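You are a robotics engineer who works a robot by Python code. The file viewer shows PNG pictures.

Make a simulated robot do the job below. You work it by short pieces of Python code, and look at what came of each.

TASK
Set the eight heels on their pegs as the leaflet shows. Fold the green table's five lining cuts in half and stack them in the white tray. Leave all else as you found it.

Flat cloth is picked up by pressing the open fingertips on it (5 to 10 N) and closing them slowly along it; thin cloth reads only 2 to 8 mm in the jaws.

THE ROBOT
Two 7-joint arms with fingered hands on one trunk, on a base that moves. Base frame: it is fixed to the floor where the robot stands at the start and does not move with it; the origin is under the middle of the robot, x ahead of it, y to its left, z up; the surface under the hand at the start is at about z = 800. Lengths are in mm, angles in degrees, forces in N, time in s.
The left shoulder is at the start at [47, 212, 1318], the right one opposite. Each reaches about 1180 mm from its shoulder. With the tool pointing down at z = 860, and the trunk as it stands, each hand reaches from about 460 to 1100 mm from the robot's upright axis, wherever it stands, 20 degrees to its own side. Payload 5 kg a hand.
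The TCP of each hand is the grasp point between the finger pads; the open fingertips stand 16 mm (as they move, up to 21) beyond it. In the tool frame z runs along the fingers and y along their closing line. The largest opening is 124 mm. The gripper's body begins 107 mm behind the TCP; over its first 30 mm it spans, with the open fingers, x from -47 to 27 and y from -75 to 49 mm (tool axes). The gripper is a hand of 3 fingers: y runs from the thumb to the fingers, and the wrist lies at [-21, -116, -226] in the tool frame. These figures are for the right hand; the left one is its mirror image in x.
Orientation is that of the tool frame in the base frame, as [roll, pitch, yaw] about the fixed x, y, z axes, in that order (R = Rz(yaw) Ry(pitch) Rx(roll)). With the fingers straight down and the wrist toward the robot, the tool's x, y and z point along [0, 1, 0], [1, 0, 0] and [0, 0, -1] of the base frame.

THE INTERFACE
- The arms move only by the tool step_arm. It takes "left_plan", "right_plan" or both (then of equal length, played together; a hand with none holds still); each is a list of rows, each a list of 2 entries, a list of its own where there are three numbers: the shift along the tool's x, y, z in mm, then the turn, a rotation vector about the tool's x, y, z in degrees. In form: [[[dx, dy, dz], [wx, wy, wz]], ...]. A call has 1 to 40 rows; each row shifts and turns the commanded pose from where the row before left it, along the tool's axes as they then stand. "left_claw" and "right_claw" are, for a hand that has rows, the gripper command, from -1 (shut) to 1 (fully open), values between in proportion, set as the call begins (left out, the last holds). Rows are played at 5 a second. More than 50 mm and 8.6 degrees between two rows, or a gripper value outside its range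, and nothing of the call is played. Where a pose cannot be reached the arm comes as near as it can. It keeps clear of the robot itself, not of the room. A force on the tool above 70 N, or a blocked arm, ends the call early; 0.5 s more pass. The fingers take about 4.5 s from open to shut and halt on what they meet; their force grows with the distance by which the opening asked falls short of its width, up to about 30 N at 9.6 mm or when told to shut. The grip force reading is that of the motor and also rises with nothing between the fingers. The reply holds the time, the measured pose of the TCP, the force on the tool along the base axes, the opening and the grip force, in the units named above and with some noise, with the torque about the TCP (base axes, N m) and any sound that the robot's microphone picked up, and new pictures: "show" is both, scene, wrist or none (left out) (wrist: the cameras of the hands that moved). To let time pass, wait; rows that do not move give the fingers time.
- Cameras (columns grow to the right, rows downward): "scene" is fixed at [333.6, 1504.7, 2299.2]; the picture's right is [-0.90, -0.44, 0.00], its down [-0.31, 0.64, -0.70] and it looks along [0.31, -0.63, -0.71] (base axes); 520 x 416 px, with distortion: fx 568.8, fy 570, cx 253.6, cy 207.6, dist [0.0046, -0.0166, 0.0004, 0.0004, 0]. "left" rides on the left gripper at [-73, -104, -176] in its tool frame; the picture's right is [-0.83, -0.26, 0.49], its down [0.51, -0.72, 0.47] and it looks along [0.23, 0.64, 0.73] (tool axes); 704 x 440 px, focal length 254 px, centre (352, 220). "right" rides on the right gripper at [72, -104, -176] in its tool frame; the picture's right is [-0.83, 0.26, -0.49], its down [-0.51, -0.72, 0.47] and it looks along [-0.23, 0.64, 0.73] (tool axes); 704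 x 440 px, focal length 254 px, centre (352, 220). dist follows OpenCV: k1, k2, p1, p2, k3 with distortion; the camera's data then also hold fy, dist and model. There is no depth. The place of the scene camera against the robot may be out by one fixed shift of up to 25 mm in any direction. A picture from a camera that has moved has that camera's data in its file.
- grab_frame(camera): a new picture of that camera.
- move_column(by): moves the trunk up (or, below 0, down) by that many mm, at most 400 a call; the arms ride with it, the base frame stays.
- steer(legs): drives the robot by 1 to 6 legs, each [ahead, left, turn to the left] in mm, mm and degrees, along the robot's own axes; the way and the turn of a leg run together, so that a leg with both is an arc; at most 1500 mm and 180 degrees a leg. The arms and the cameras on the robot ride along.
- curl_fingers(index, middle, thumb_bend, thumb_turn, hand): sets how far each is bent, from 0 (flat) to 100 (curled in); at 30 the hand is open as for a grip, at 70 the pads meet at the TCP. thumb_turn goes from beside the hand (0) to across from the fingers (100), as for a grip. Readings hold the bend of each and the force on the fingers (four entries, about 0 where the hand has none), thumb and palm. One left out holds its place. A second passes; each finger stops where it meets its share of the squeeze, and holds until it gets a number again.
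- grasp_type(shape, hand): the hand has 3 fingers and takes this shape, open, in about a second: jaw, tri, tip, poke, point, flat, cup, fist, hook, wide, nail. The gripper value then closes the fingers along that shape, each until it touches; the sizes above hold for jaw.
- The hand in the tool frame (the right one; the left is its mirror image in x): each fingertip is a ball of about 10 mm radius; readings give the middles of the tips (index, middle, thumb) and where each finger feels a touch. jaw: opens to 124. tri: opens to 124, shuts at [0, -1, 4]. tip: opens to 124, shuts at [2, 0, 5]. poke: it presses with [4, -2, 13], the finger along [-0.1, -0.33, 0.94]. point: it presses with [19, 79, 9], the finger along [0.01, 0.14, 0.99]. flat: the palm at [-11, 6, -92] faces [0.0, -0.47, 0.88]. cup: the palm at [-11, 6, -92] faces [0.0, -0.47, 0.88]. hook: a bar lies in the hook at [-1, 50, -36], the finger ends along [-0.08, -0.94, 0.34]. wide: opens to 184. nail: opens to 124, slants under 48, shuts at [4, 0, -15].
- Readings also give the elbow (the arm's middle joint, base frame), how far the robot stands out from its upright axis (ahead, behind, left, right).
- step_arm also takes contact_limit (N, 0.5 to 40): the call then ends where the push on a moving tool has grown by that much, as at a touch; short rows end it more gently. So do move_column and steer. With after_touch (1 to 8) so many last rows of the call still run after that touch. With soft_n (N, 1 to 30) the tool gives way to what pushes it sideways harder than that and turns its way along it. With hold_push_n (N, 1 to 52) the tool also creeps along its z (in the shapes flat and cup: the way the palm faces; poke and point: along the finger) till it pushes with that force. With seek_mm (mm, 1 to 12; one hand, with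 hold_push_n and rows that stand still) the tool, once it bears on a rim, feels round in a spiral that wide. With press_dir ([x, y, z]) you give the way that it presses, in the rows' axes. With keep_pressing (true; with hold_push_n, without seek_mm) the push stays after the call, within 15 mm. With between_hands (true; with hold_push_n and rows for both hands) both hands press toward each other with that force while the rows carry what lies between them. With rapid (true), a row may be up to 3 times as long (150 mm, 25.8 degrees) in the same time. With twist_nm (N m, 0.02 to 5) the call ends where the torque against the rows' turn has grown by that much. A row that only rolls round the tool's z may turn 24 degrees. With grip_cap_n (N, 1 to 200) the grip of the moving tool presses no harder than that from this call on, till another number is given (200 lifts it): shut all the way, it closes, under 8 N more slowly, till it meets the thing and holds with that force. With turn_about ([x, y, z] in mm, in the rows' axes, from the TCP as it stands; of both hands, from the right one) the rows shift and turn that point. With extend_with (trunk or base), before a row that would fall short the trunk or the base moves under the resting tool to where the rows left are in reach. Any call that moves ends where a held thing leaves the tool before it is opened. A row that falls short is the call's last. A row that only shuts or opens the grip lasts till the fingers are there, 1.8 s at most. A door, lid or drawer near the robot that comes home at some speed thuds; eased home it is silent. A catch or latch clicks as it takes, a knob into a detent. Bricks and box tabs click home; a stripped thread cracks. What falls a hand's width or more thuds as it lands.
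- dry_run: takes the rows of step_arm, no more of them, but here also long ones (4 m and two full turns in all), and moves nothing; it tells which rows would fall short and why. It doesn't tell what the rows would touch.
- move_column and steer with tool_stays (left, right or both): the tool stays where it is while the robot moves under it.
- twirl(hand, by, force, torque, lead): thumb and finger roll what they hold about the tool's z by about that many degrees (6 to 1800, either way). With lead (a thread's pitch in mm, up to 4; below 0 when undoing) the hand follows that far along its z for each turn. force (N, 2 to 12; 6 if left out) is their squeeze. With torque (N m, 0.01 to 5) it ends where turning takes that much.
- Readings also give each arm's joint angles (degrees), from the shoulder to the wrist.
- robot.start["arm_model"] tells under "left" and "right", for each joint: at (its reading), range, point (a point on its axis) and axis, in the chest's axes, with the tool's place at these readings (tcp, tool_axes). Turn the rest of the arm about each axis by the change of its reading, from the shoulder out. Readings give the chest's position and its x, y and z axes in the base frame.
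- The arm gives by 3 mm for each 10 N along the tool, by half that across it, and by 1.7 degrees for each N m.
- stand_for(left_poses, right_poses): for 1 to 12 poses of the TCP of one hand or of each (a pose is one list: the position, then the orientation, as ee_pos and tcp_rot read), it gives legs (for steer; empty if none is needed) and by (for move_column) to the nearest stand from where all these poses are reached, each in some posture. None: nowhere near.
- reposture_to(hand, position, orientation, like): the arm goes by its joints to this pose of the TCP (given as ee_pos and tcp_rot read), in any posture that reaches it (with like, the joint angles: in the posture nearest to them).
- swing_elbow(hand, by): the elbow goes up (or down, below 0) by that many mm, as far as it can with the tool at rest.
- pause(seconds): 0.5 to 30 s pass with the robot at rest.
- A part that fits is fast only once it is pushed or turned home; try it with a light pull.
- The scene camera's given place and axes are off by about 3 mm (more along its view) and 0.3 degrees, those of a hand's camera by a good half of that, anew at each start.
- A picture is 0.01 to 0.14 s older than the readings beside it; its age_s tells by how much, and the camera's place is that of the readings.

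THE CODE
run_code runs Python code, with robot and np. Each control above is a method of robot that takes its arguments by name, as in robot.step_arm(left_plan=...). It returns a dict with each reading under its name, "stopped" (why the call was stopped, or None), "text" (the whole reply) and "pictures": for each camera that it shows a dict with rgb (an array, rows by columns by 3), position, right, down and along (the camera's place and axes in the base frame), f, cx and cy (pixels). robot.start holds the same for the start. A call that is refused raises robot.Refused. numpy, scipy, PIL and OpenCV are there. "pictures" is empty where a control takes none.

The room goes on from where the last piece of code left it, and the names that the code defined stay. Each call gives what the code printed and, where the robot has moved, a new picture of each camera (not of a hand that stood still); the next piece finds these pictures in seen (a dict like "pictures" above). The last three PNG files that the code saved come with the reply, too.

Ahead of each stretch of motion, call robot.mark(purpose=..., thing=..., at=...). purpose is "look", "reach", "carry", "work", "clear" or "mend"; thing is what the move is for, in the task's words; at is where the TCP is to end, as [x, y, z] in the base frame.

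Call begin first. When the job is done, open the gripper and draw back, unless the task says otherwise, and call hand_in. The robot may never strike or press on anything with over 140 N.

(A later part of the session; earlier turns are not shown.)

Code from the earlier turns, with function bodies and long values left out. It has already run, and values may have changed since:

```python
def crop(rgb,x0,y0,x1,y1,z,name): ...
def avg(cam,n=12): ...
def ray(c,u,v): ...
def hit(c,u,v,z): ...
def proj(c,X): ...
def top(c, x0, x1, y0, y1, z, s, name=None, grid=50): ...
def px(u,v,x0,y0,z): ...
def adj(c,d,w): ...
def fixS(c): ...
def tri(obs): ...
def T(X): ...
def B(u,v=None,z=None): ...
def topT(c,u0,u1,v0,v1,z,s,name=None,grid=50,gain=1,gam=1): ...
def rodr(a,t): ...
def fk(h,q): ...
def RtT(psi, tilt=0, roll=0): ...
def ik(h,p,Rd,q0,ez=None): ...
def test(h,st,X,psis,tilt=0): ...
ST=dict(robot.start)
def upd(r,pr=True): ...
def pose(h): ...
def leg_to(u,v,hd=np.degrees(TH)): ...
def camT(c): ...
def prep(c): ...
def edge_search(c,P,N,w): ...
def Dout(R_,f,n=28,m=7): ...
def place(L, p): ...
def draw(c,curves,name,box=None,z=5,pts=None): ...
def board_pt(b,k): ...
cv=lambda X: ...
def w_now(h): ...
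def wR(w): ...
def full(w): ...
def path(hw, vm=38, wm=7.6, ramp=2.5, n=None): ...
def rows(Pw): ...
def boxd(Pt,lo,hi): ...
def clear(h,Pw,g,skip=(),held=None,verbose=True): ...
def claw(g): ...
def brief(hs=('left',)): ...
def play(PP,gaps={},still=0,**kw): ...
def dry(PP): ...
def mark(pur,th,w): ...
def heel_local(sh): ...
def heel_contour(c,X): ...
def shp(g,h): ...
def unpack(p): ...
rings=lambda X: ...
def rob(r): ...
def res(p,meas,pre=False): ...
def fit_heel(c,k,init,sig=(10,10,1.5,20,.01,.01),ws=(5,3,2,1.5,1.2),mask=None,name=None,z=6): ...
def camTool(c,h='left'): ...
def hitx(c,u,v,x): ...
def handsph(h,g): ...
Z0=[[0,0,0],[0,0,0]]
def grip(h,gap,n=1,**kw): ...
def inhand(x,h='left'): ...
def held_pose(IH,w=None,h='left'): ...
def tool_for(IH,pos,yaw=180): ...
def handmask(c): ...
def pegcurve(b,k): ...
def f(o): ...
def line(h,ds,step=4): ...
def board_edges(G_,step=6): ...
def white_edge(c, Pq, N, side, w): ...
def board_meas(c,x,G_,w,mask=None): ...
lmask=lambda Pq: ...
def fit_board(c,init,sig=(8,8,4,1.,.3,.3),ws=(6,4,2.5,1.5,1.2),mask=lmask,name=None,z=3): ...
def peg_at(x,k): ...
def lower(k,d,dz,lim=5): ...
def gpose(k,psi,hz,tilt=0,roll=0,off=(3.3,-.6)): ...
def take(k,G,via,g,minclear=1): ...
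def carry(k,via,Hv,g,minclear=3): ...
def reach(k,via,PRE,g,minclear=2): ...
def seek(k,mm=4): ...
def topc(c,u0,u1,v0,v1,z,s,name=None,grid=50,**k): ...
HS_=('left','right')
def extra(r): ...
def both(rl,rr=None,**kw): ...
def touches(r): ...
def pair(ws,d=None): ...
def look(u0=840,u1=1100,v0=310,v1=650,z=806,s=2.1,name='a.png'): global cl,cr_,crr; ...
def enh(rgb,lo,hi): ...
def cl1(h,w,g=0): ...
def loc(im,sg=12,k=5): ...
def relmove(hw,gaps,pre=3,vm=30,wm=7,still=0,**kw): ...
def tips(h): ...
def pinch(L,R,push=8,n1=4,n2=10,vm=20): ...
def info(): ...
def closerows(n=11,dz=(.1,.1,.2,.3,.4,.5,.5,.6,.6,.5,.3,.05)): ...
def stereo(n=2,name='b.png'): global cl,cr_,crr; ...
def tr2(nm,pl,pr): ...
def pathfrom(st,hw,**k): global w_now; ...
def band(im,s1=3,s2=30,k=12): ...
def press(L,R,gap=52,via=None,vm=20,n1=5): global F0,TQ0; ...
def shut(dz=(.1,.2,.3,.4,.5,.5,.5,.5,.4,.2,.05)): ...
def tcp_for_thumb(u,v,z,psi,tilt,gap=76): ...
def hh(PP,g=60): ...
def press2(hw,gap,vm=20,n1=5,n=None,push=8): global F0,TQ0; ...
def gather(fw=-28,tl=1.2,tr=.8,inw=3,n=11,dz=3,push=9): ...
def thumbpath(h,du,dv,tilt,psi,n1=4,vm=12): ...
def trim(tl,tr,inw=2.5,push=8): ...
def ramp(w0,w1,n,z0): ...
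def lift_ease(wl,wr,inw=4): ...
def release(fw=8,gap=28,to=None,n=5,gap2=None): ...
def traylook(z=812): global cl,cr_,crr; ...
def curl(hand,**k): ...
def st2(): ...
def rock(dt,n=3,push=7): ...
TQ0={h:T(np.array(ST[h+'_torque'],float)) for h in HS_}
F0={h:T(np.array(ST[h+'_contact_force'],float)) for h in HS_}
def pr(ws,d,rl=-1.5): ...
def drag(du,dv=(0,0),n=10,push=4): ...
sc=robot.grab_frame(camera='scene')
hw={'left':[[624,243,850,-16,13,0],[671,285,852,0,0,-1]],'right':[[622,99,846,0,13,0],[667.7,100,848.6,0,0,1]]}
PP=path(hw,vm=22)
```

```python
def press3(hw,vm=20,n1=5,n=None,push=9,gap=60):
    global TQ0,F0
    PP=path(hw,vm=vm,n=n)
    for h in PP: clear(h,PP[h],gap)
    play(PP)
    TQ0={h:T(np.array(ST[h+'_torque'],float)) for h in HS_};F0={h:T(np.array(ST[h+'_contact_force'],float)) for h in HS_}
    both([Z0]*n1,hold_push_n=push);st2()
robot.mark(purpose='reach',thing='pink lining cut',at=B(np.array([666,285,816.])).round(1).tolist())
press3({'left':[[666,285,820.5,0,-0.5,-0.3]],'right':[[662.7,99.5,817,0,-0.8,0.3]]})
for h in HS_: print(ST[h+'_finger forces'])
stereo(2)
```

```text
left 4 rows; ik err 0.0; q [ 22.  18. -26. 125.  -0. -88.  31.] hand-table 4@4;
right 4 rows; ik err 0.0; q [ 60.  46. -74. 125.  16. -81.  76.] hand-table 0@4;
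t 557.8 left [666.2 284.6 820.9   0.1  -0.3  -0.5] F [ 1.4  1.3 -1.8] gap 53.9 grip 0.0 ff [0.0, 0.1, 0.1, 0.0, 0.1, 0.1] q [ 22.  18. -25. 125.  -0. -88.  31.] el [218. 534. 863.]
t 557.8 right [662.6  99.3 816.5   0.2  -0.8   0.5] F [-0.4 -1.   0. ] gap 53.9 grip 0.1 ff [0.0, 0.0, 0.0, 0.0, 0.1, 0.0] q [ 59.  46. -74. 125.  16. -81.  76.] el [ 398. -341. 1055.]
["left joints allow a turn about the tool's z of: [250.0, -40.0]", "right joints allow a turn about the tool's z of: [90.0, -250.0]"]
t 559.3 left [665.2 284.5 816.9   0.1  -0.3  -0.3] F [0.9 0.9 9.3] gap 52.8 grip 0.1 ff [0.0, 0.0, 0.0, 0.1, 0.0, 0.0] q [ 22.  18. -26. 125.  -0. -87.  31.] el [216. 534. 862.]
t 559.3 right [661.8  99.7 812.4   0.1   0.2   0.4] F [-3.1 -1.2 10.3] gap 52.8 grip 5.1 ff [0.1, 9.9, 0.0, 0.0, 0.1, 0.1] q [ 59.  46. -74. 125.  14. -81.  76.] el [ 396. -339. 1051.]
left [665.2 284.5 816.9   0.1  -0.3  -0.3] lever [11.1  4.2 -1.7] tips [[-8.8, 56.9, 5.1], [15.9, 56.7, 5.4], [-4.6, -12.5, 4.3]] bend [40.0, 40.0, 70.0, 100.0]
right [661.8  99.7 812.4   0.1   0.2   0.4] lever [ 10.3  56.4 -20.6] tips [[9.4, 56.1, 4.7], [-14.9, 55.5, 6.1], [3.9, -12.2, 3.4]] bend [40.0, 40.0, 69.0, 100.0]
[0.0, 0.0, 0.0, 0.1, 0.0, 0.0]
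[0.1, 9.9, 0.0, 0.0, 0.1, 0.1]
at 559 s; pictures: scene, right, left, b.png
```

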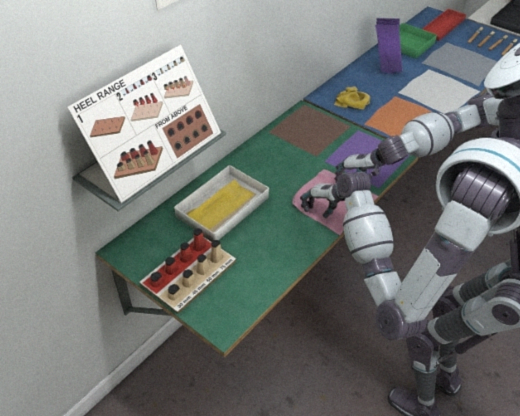

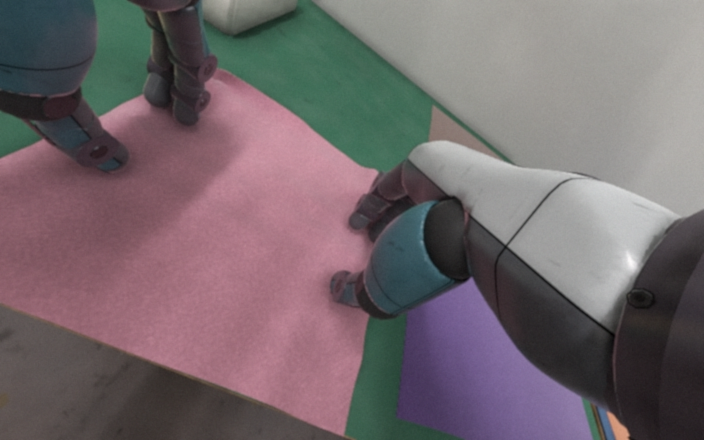

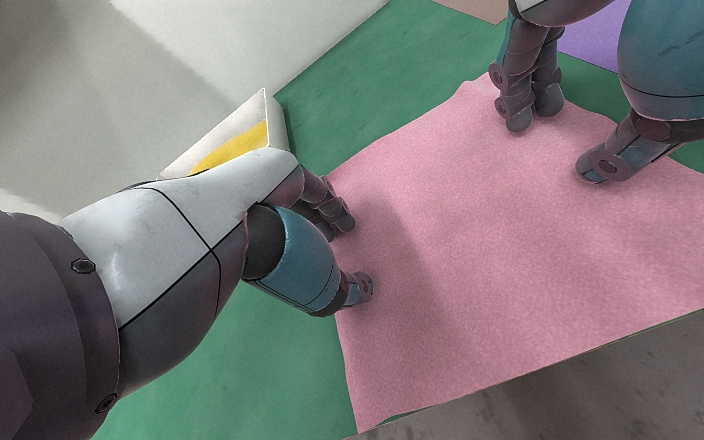

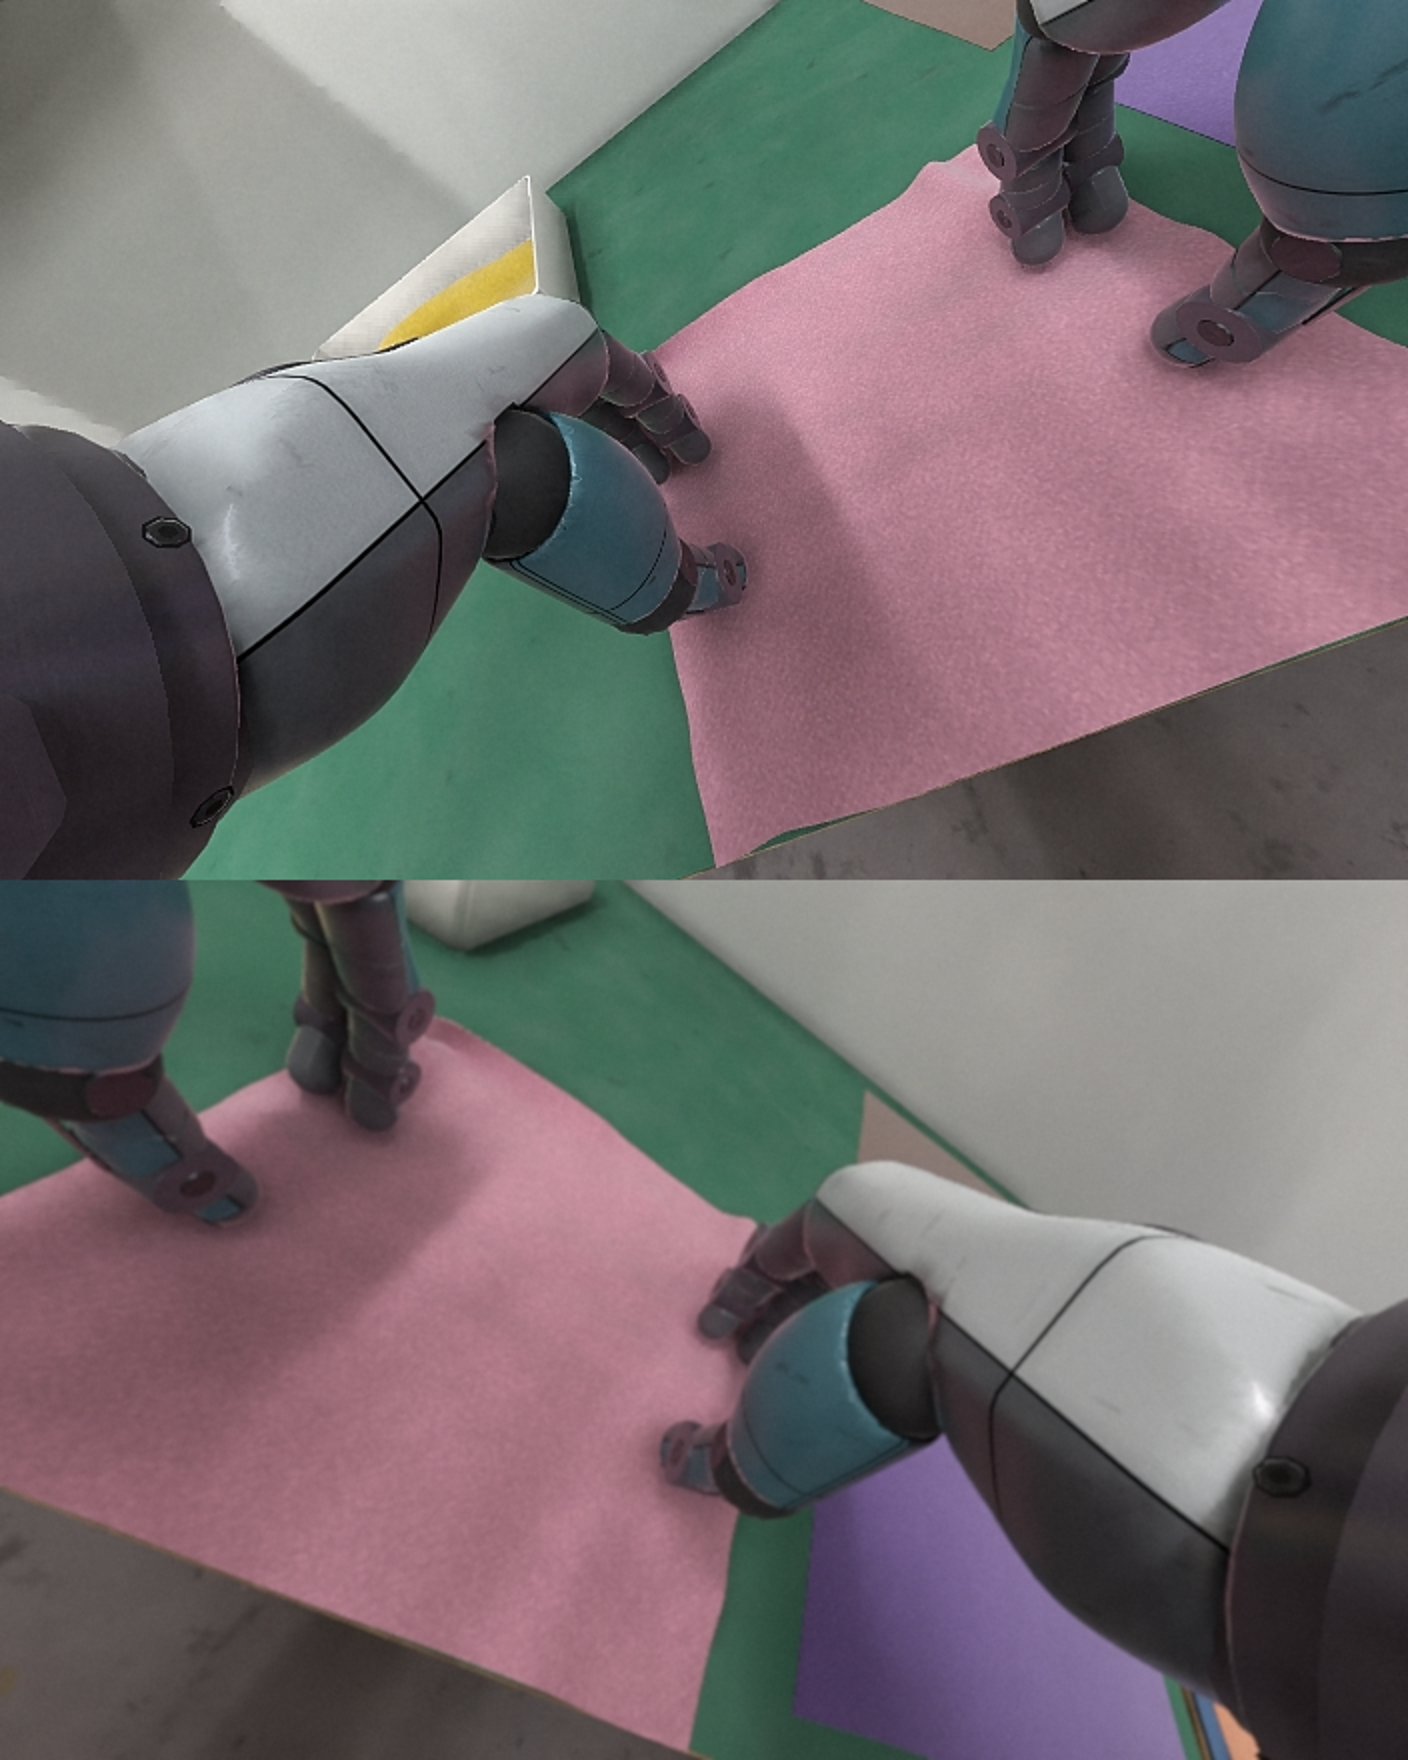

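```python
robot.mark(purpose='work',thing='pink lining cut',at=B(np.array([666,285,816.])).round(1).tolist())
a={}
for h,t,rl in(('left',-0.45,0),('right',0.8,-0.4)):
    w=w_now(h);a[h]=rows(np.array([w,w+[0,0,0,0,t,0]]))+[Z0]*2
both(a['left'],a['right'],hold_push_n=9);st2()
for h in HS_: print(ST[h+'_finger forces'])
```

```text
t 560.5 left [665.6 284.6 816.8   0.1  -0.5  -0.3] F [0.8 0.7 6.6] gap 53.4 grip 0.0 ff [0.0, 0.1, 0.0, 0.1, 0.0, 0.0] q [ 22.  18. -26. 125.  -0. -88.  31.] el [217. 534. 862.]
t 560.5 right [663.4 100.2 810.7   0.1   0.5   0.5] F [ 1.2 -0.8  5.9] gap 49.3 grip 0.8 ff [0.0, 1.1, 0.0, 0.1, 0.0, 0.0] q [ 58.  46. -74. 125.  14. -80.  76.] el [ 395. -339. 1050.]
left [665.6 284.6 816.8   0.1  -0.5  -0.3] lever [ 8.4 13.5  4.7] tips [[-8.8, 56.9, 5.1], [15.9, 56.7, 5.4], [-4.5, -12.0, 2.4]] bend [40.0, 40.0, 69.0, 100.0]
right [663.4 100.2 810.7   0.1   0.5   0.5] lever [  5.9  64.3 -25.5] tips [[9.4, 56.1, 4.7], [-15.8, 56.7, 4.8], [2.9, -8.2, 1.2]] bend [40.0, 39.0, 69.0, 100.0]
[0.0, 0.1, 0.0, 0.1, 0.0, 0.0]
[0.0, 1.1, 0.0, 0.1, 0.0, 0.0]
at 561 s; pictures: scene
```

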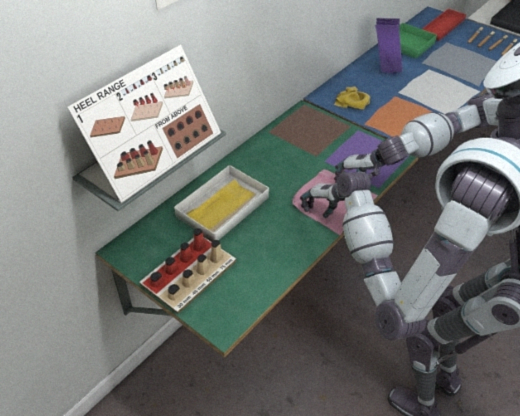

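```python
for h in HS_: curl(h,index=52,middle=52)
st2()
for h in HS_: print(ST[h+'_finger forces'])
stereo(2)
```

```text
left [666.1 284.6 816.9  -0.   -0.6  -0.3] lever [ 7.9  3.4 -3. ] tips [[-9.6, 39.5, 5.4], [15.4, 38.6, 5.2], [-3.3, -11.9, 4.4]] bend [51.0, 51.0, 69.0, 100.0]
right [663.7 100.1 810.6   0.2   0.4   0.6] lever [ 6.8  4.6 -0.3] tips [[7.8, 36.7, 4.2], [-15.5, 33.8, 4.2], [2.1, -8.2, 2.2]] bend [52.0, 55.0, 68.0, 100.0]
[0.1, 0.0, 0.0, 0.1, 0.0, 0.1]
[0.8, 0.0, 0.0, 0.0, 5.7, 0.0]
at 564 s; pictures: scene, right, left, b.png
```

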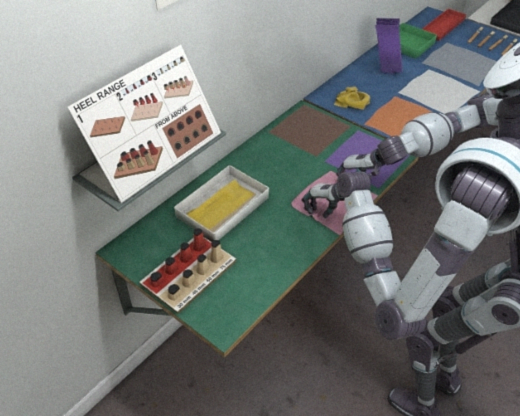

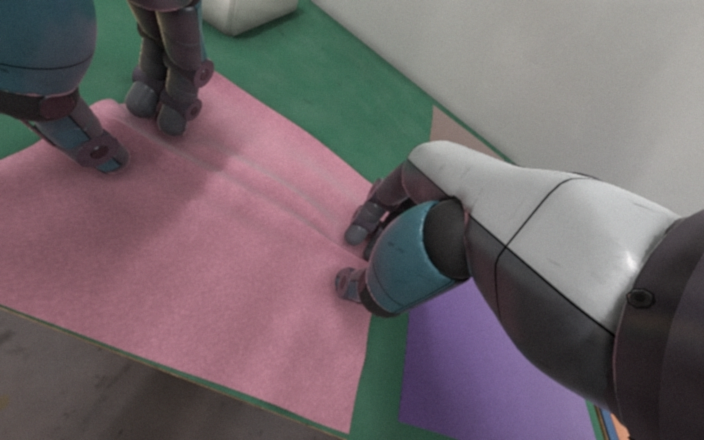

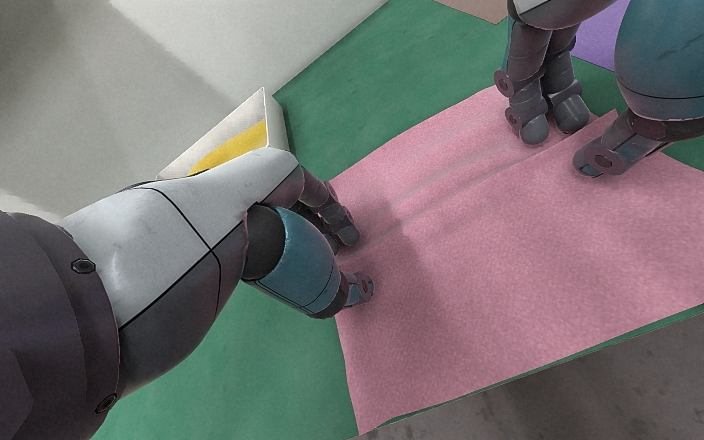

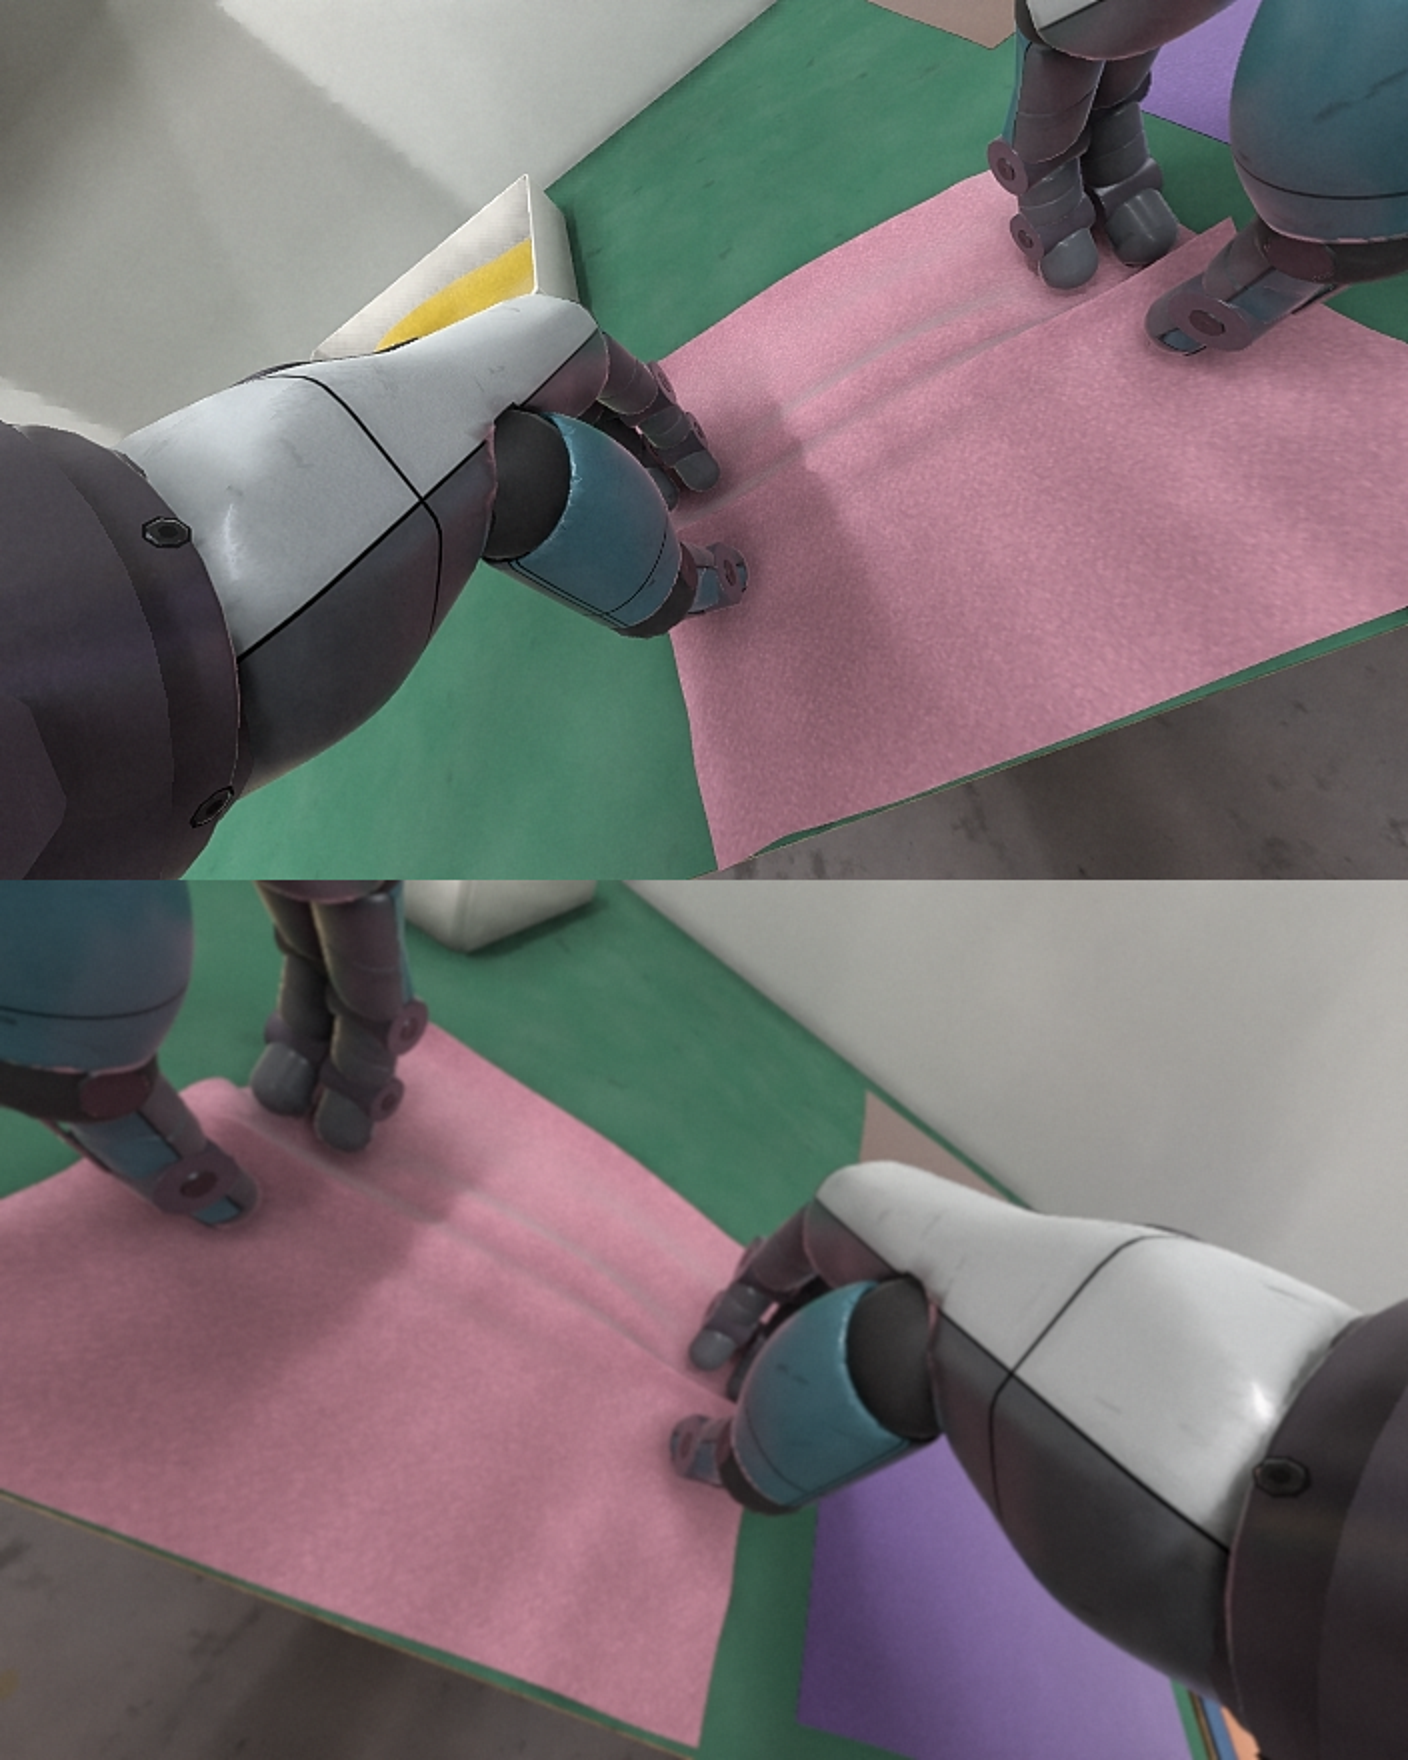

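```python
a={}
for h,t in(('left',-0.4),('right',-0.3)):
    w=w_now(h);a[h]=rows(np.array([w,w+[0,0,0,0,t,0]]))+[Z0]
both(a['left'],a['right'],hold_push_n=9);st2()
for h in HS_: curl(h,index=63,middle=63)
st2()
for h in HS_: print(ST[h+'_finger forces'])
stereo(2)
```

```text
t 564.2 left [666.7 284.4 816.7   0.1  -0.8  -0.3] F [2.8 1.4 8.2] gap 36.5 grip 0.0 ff [0.1, 0.0, 0.0, 0.1, 0.0, 0.0] q [ 22.  18. -25. 125.  -0. -88.  31.] el [218. 532. 862.]
t 564.2 right [663.9 100.2 811.9  -0.    0.2   0.7] F [ 2.  -0.2 10.2] gap 36.2 grip 5.1 ff [2.4, 0.0, 0.0, 0.1, 7.7, 0.1] q [ 58.  46. -74. 125.  14. -80.  76.] el [ 395. -339. 1051.]
left [666.7 284.4 816.7   0.1  -0.8  -0.3] lever [10.  10.9 -2.4] tips [[-9.6, 39.5, 5.4], [15.4, 38.6, 5.2], [-3.6, -12.8, 5.0]] bend [51.0, 51.0, 69.0, 100.0]
right [663.9 100.2 811.9  -0.    0.2   0.7] lever [10.2  5.6  9.5] tips [[9.5, 37.0, 6.7], [-14.8, 29.1, 4.1], [0.9, -13.9, 4.1]] bend [52.0, 58.0, 68.0, 100.0]
left [668.8 284.7 817.2  -0.1  -0.3   0. ] lever [10.5 37.5 18.5] tips [[-8.9, 21.5, 5.3], [16.1, 27.3, 5.8], [-3.6, -12.8, 5.0]] bend [63.0, 59.0, 69.0, 100.0]
right [665.8  98.8 813.1  -0.3   0.8   0.8] lever [12.5 41.3  6.5] tips [[9.0, 29.9, 7.6], [-15.4, 20.7, 4.6], [-1.4, -13.4, 2.8]] bend [54.0, 63.0, 68.0, 100.0]
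[0.0, 0.0, 0.1, 0.0, 0.1, 0.0]
[12.0, 0.1, 0.0, 0.0, 0.0, 0.0]
at 567 s; pictures: scene, left, b.png
```

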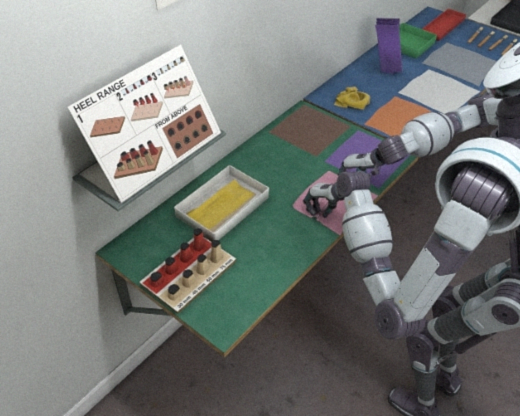

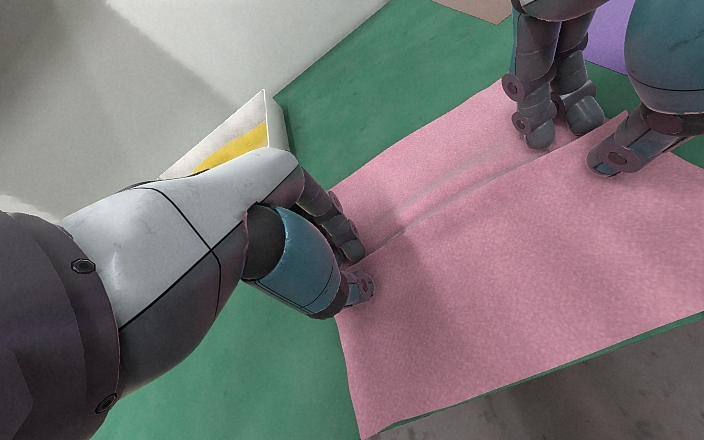

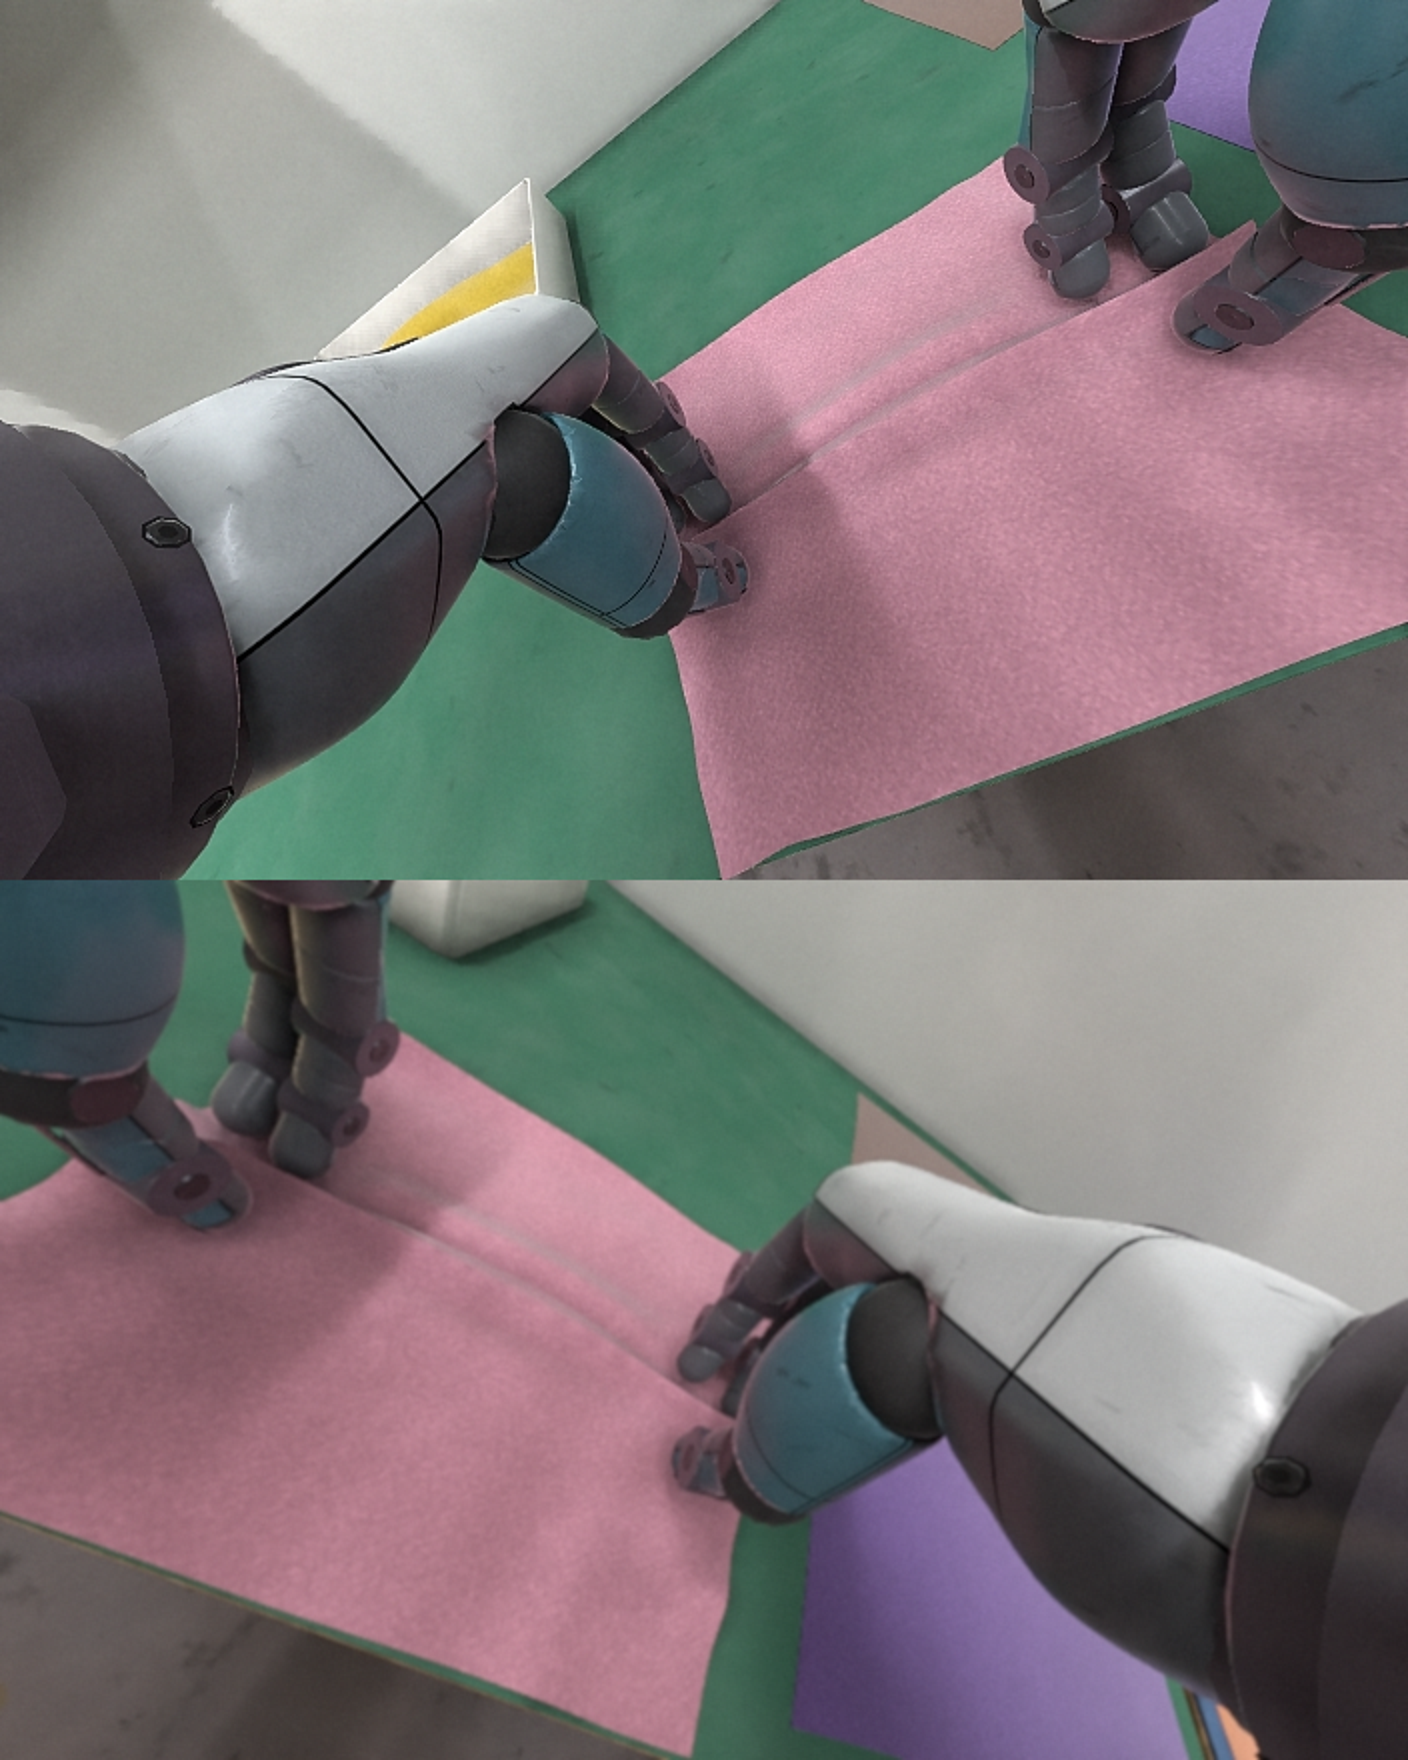

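```python
both([Z0]*5,hold_push_n=7,left_claw=-1,right_claw=-1,grip_cap_n=22);st2()
stereo(2)
```

```text
t 569.1 left [667.8 285.7 817.1   0.2  -0.5  -0.4] F [6.9 2.4 8.3] gap 5.2 grip 22.1 ff [0.4, 0.1, 0.1, 0.0, 0.1, 0.0] q [ 22.  18. -25. 125.  -0. -88.  31.] el [218. 533. 862.]
t 569.1 right [662.8 100.6 812.6   0.1  -0.3   0.6] F [2.  0.3 6.2] gap 0.0 grip 22.3 ff [0.0, 0.0, 0.1, 0.0, 3.9, 0.0] q [ 59.  46. -74. 125.  15. -81.  76.] el [ 396. -339. 1051.]
left [667.8 285.7 817.1   0.2  -0.5  -0.4] lever [10.1 24.5 -3.9] tips [[-8.7, 17.3, 5.0], [14.3, 14.9, 1.6], [-0.9, -0.1, 2.7]] bend [64.0, 68.0, 70.0, 100.0]
right [662.8 100.6 812.6   0.1  -0.3   0.6] lever [ 6.2 -3.5  0.8] tips [[12.4, 5.6, 5.2], [-15.5, 4.8, 4.9], [-1.2, -7.9, 5.0]] bend [67.0, 71.0, 70.0, 100.0]
at 569 s; pictures: scene, right, left, b.png
```

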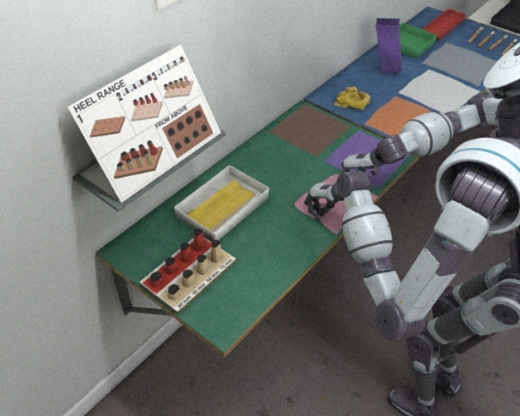

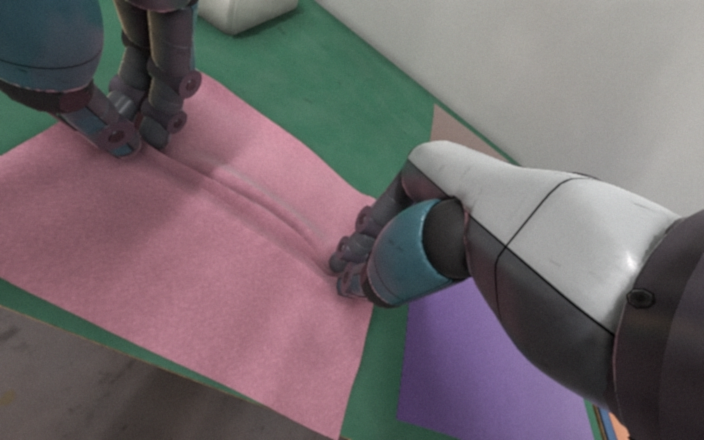

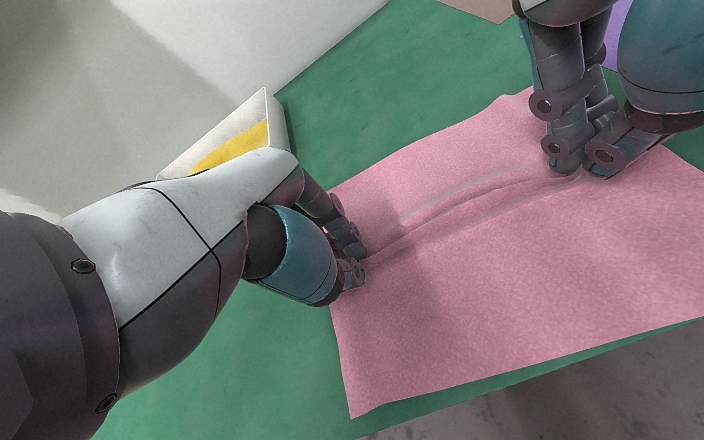

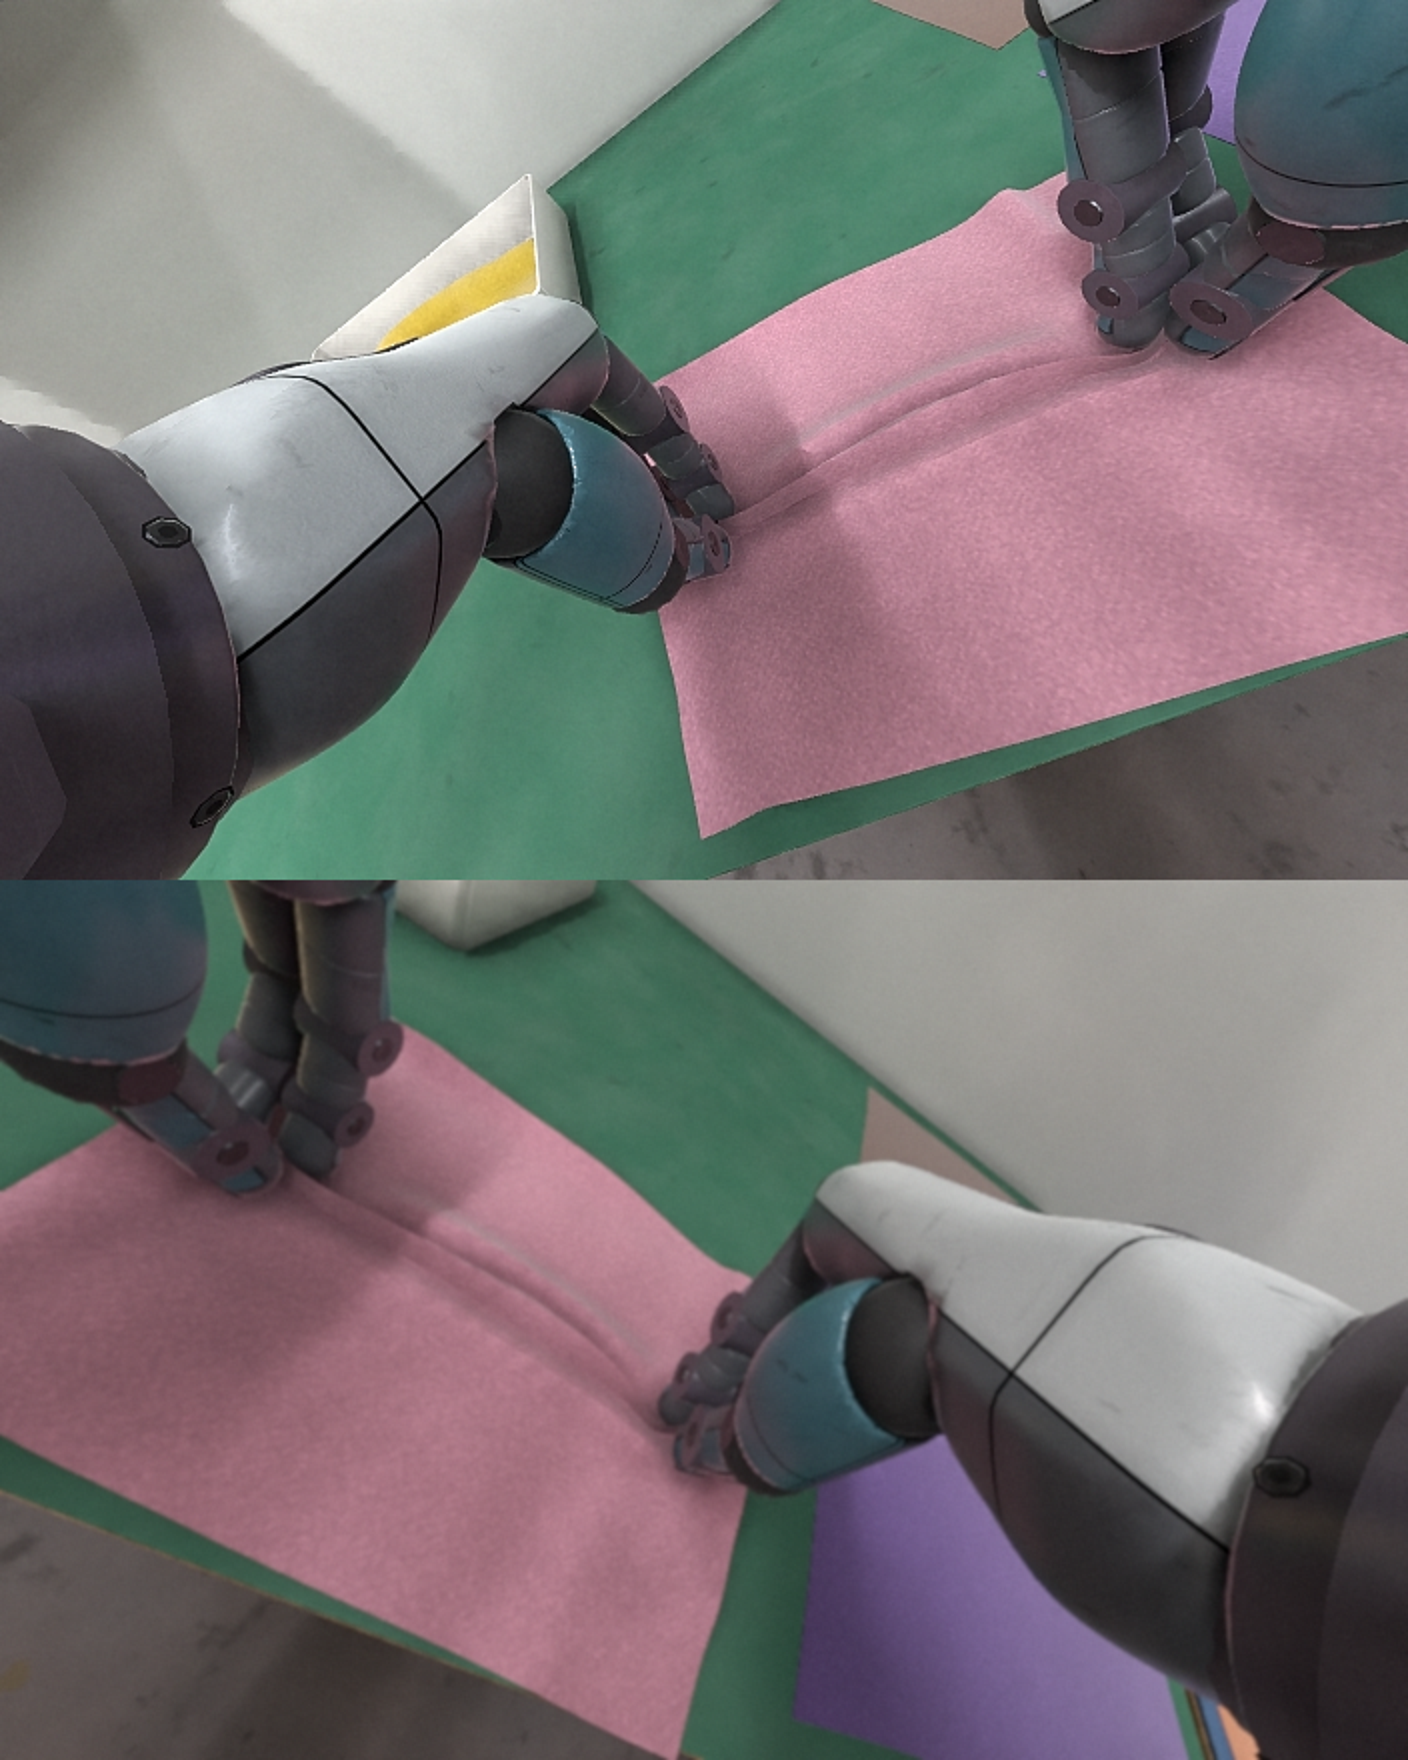

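```python
robot.mark(purpose='carry',thing='pink lining cut',at=B(np.array([668,281,850.])).round(1).tolist())
lift_ease(w_now('left'),w_now('right'),inw=3)
wl,wr=w_now('left'),w_now('right')
PP=path({'left':[[wl[0]+3,wl[1],852,0,0,-0.8]],'right':[[wr[0]+3,wr[1],848.6,0,0,0.8]]},vm=10)
print(hh(PP,5))
play(PP);info()
stereo(2)
```

```text
t 570.2 left [665.9 282.1 818.6   0.1  -1.2  -0.2] F [ 1.6  1.3 -1.7] gap 4.6 grip 22.2 ff [0.0, 0.0, 0.0, 0.1, 0.0, 0.0] q [ 22.  17. -26. 125.  -0. -89.  31.] el [221. 530. 862.]
t 570.2 right [662.7 102.6 816.4   0.1  -0.3   0.5] F [-0.  -1.1  0. ] gap 0.0 grip 22.0 ff [0.1, 0.0, 0.1, 0.0, 0.1, 0.1] q [ 59.  45. -74. 125.  15. -82.  76.] el [ 398. -338. 1050.]
left tips [[-8.9, 17.2, 4.9], [14.3, 14.9, 1.6], [-0.5, -1.2, 1.5]] torque [-0.24  0.11 -0.13]
right tips [[12.4, 5.6, 5.2], [-15.5, 4.8, 4.9], [-1.2, -7.9, 5.0]] torque [0.16 0.   0.12]
(np.float64(13.2), 0, (np.int64(36), np.int64(36)), 40)
t 572.0 left [669.1 282.3 851.6  -0.    0.   -0.7] F [ 1.5  1.4 -1.8] gap 4.6 grip 21.8 ff [0.0, 0.0, 0.0, 0.0, 0.1, 0.1] q [ 24.  17. -25. 128.   1. -92.  30.] el [234. 527. 863.]
t 572.0 right [665.3 102.7 847.7   0.1  -0.4   0.5] F [-0.7 -0.7  0.1] gap 0.0 grip 21.9 ff [0.0, 0.1, 0.0, 0.0, 0.0, 0.0] q [ 60.  45. -72. 127.  18. -84.  75.] el [ 405. -339. 1059.]
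["left joints allow a turn about the tool's z of: [250.0, -40.0]", "right joints allow a turn about the tool's z of: [40.0, -250.0]"]
left tips [[-8.3, 16.8, 4.7], [14.3, 14.9, 1.6], [0.4, -1.0, 2.0]] torque [-0.25  0.1  -0.14]
right tips [[12.4, 5.6, 5.2], [-15.5, 4.8, 4.9], [-1.2, -7.9, 5.0]] torque [ 0.12 -0.09  0.07]
at 573 s; pictures: scene, right, left, b.png
```

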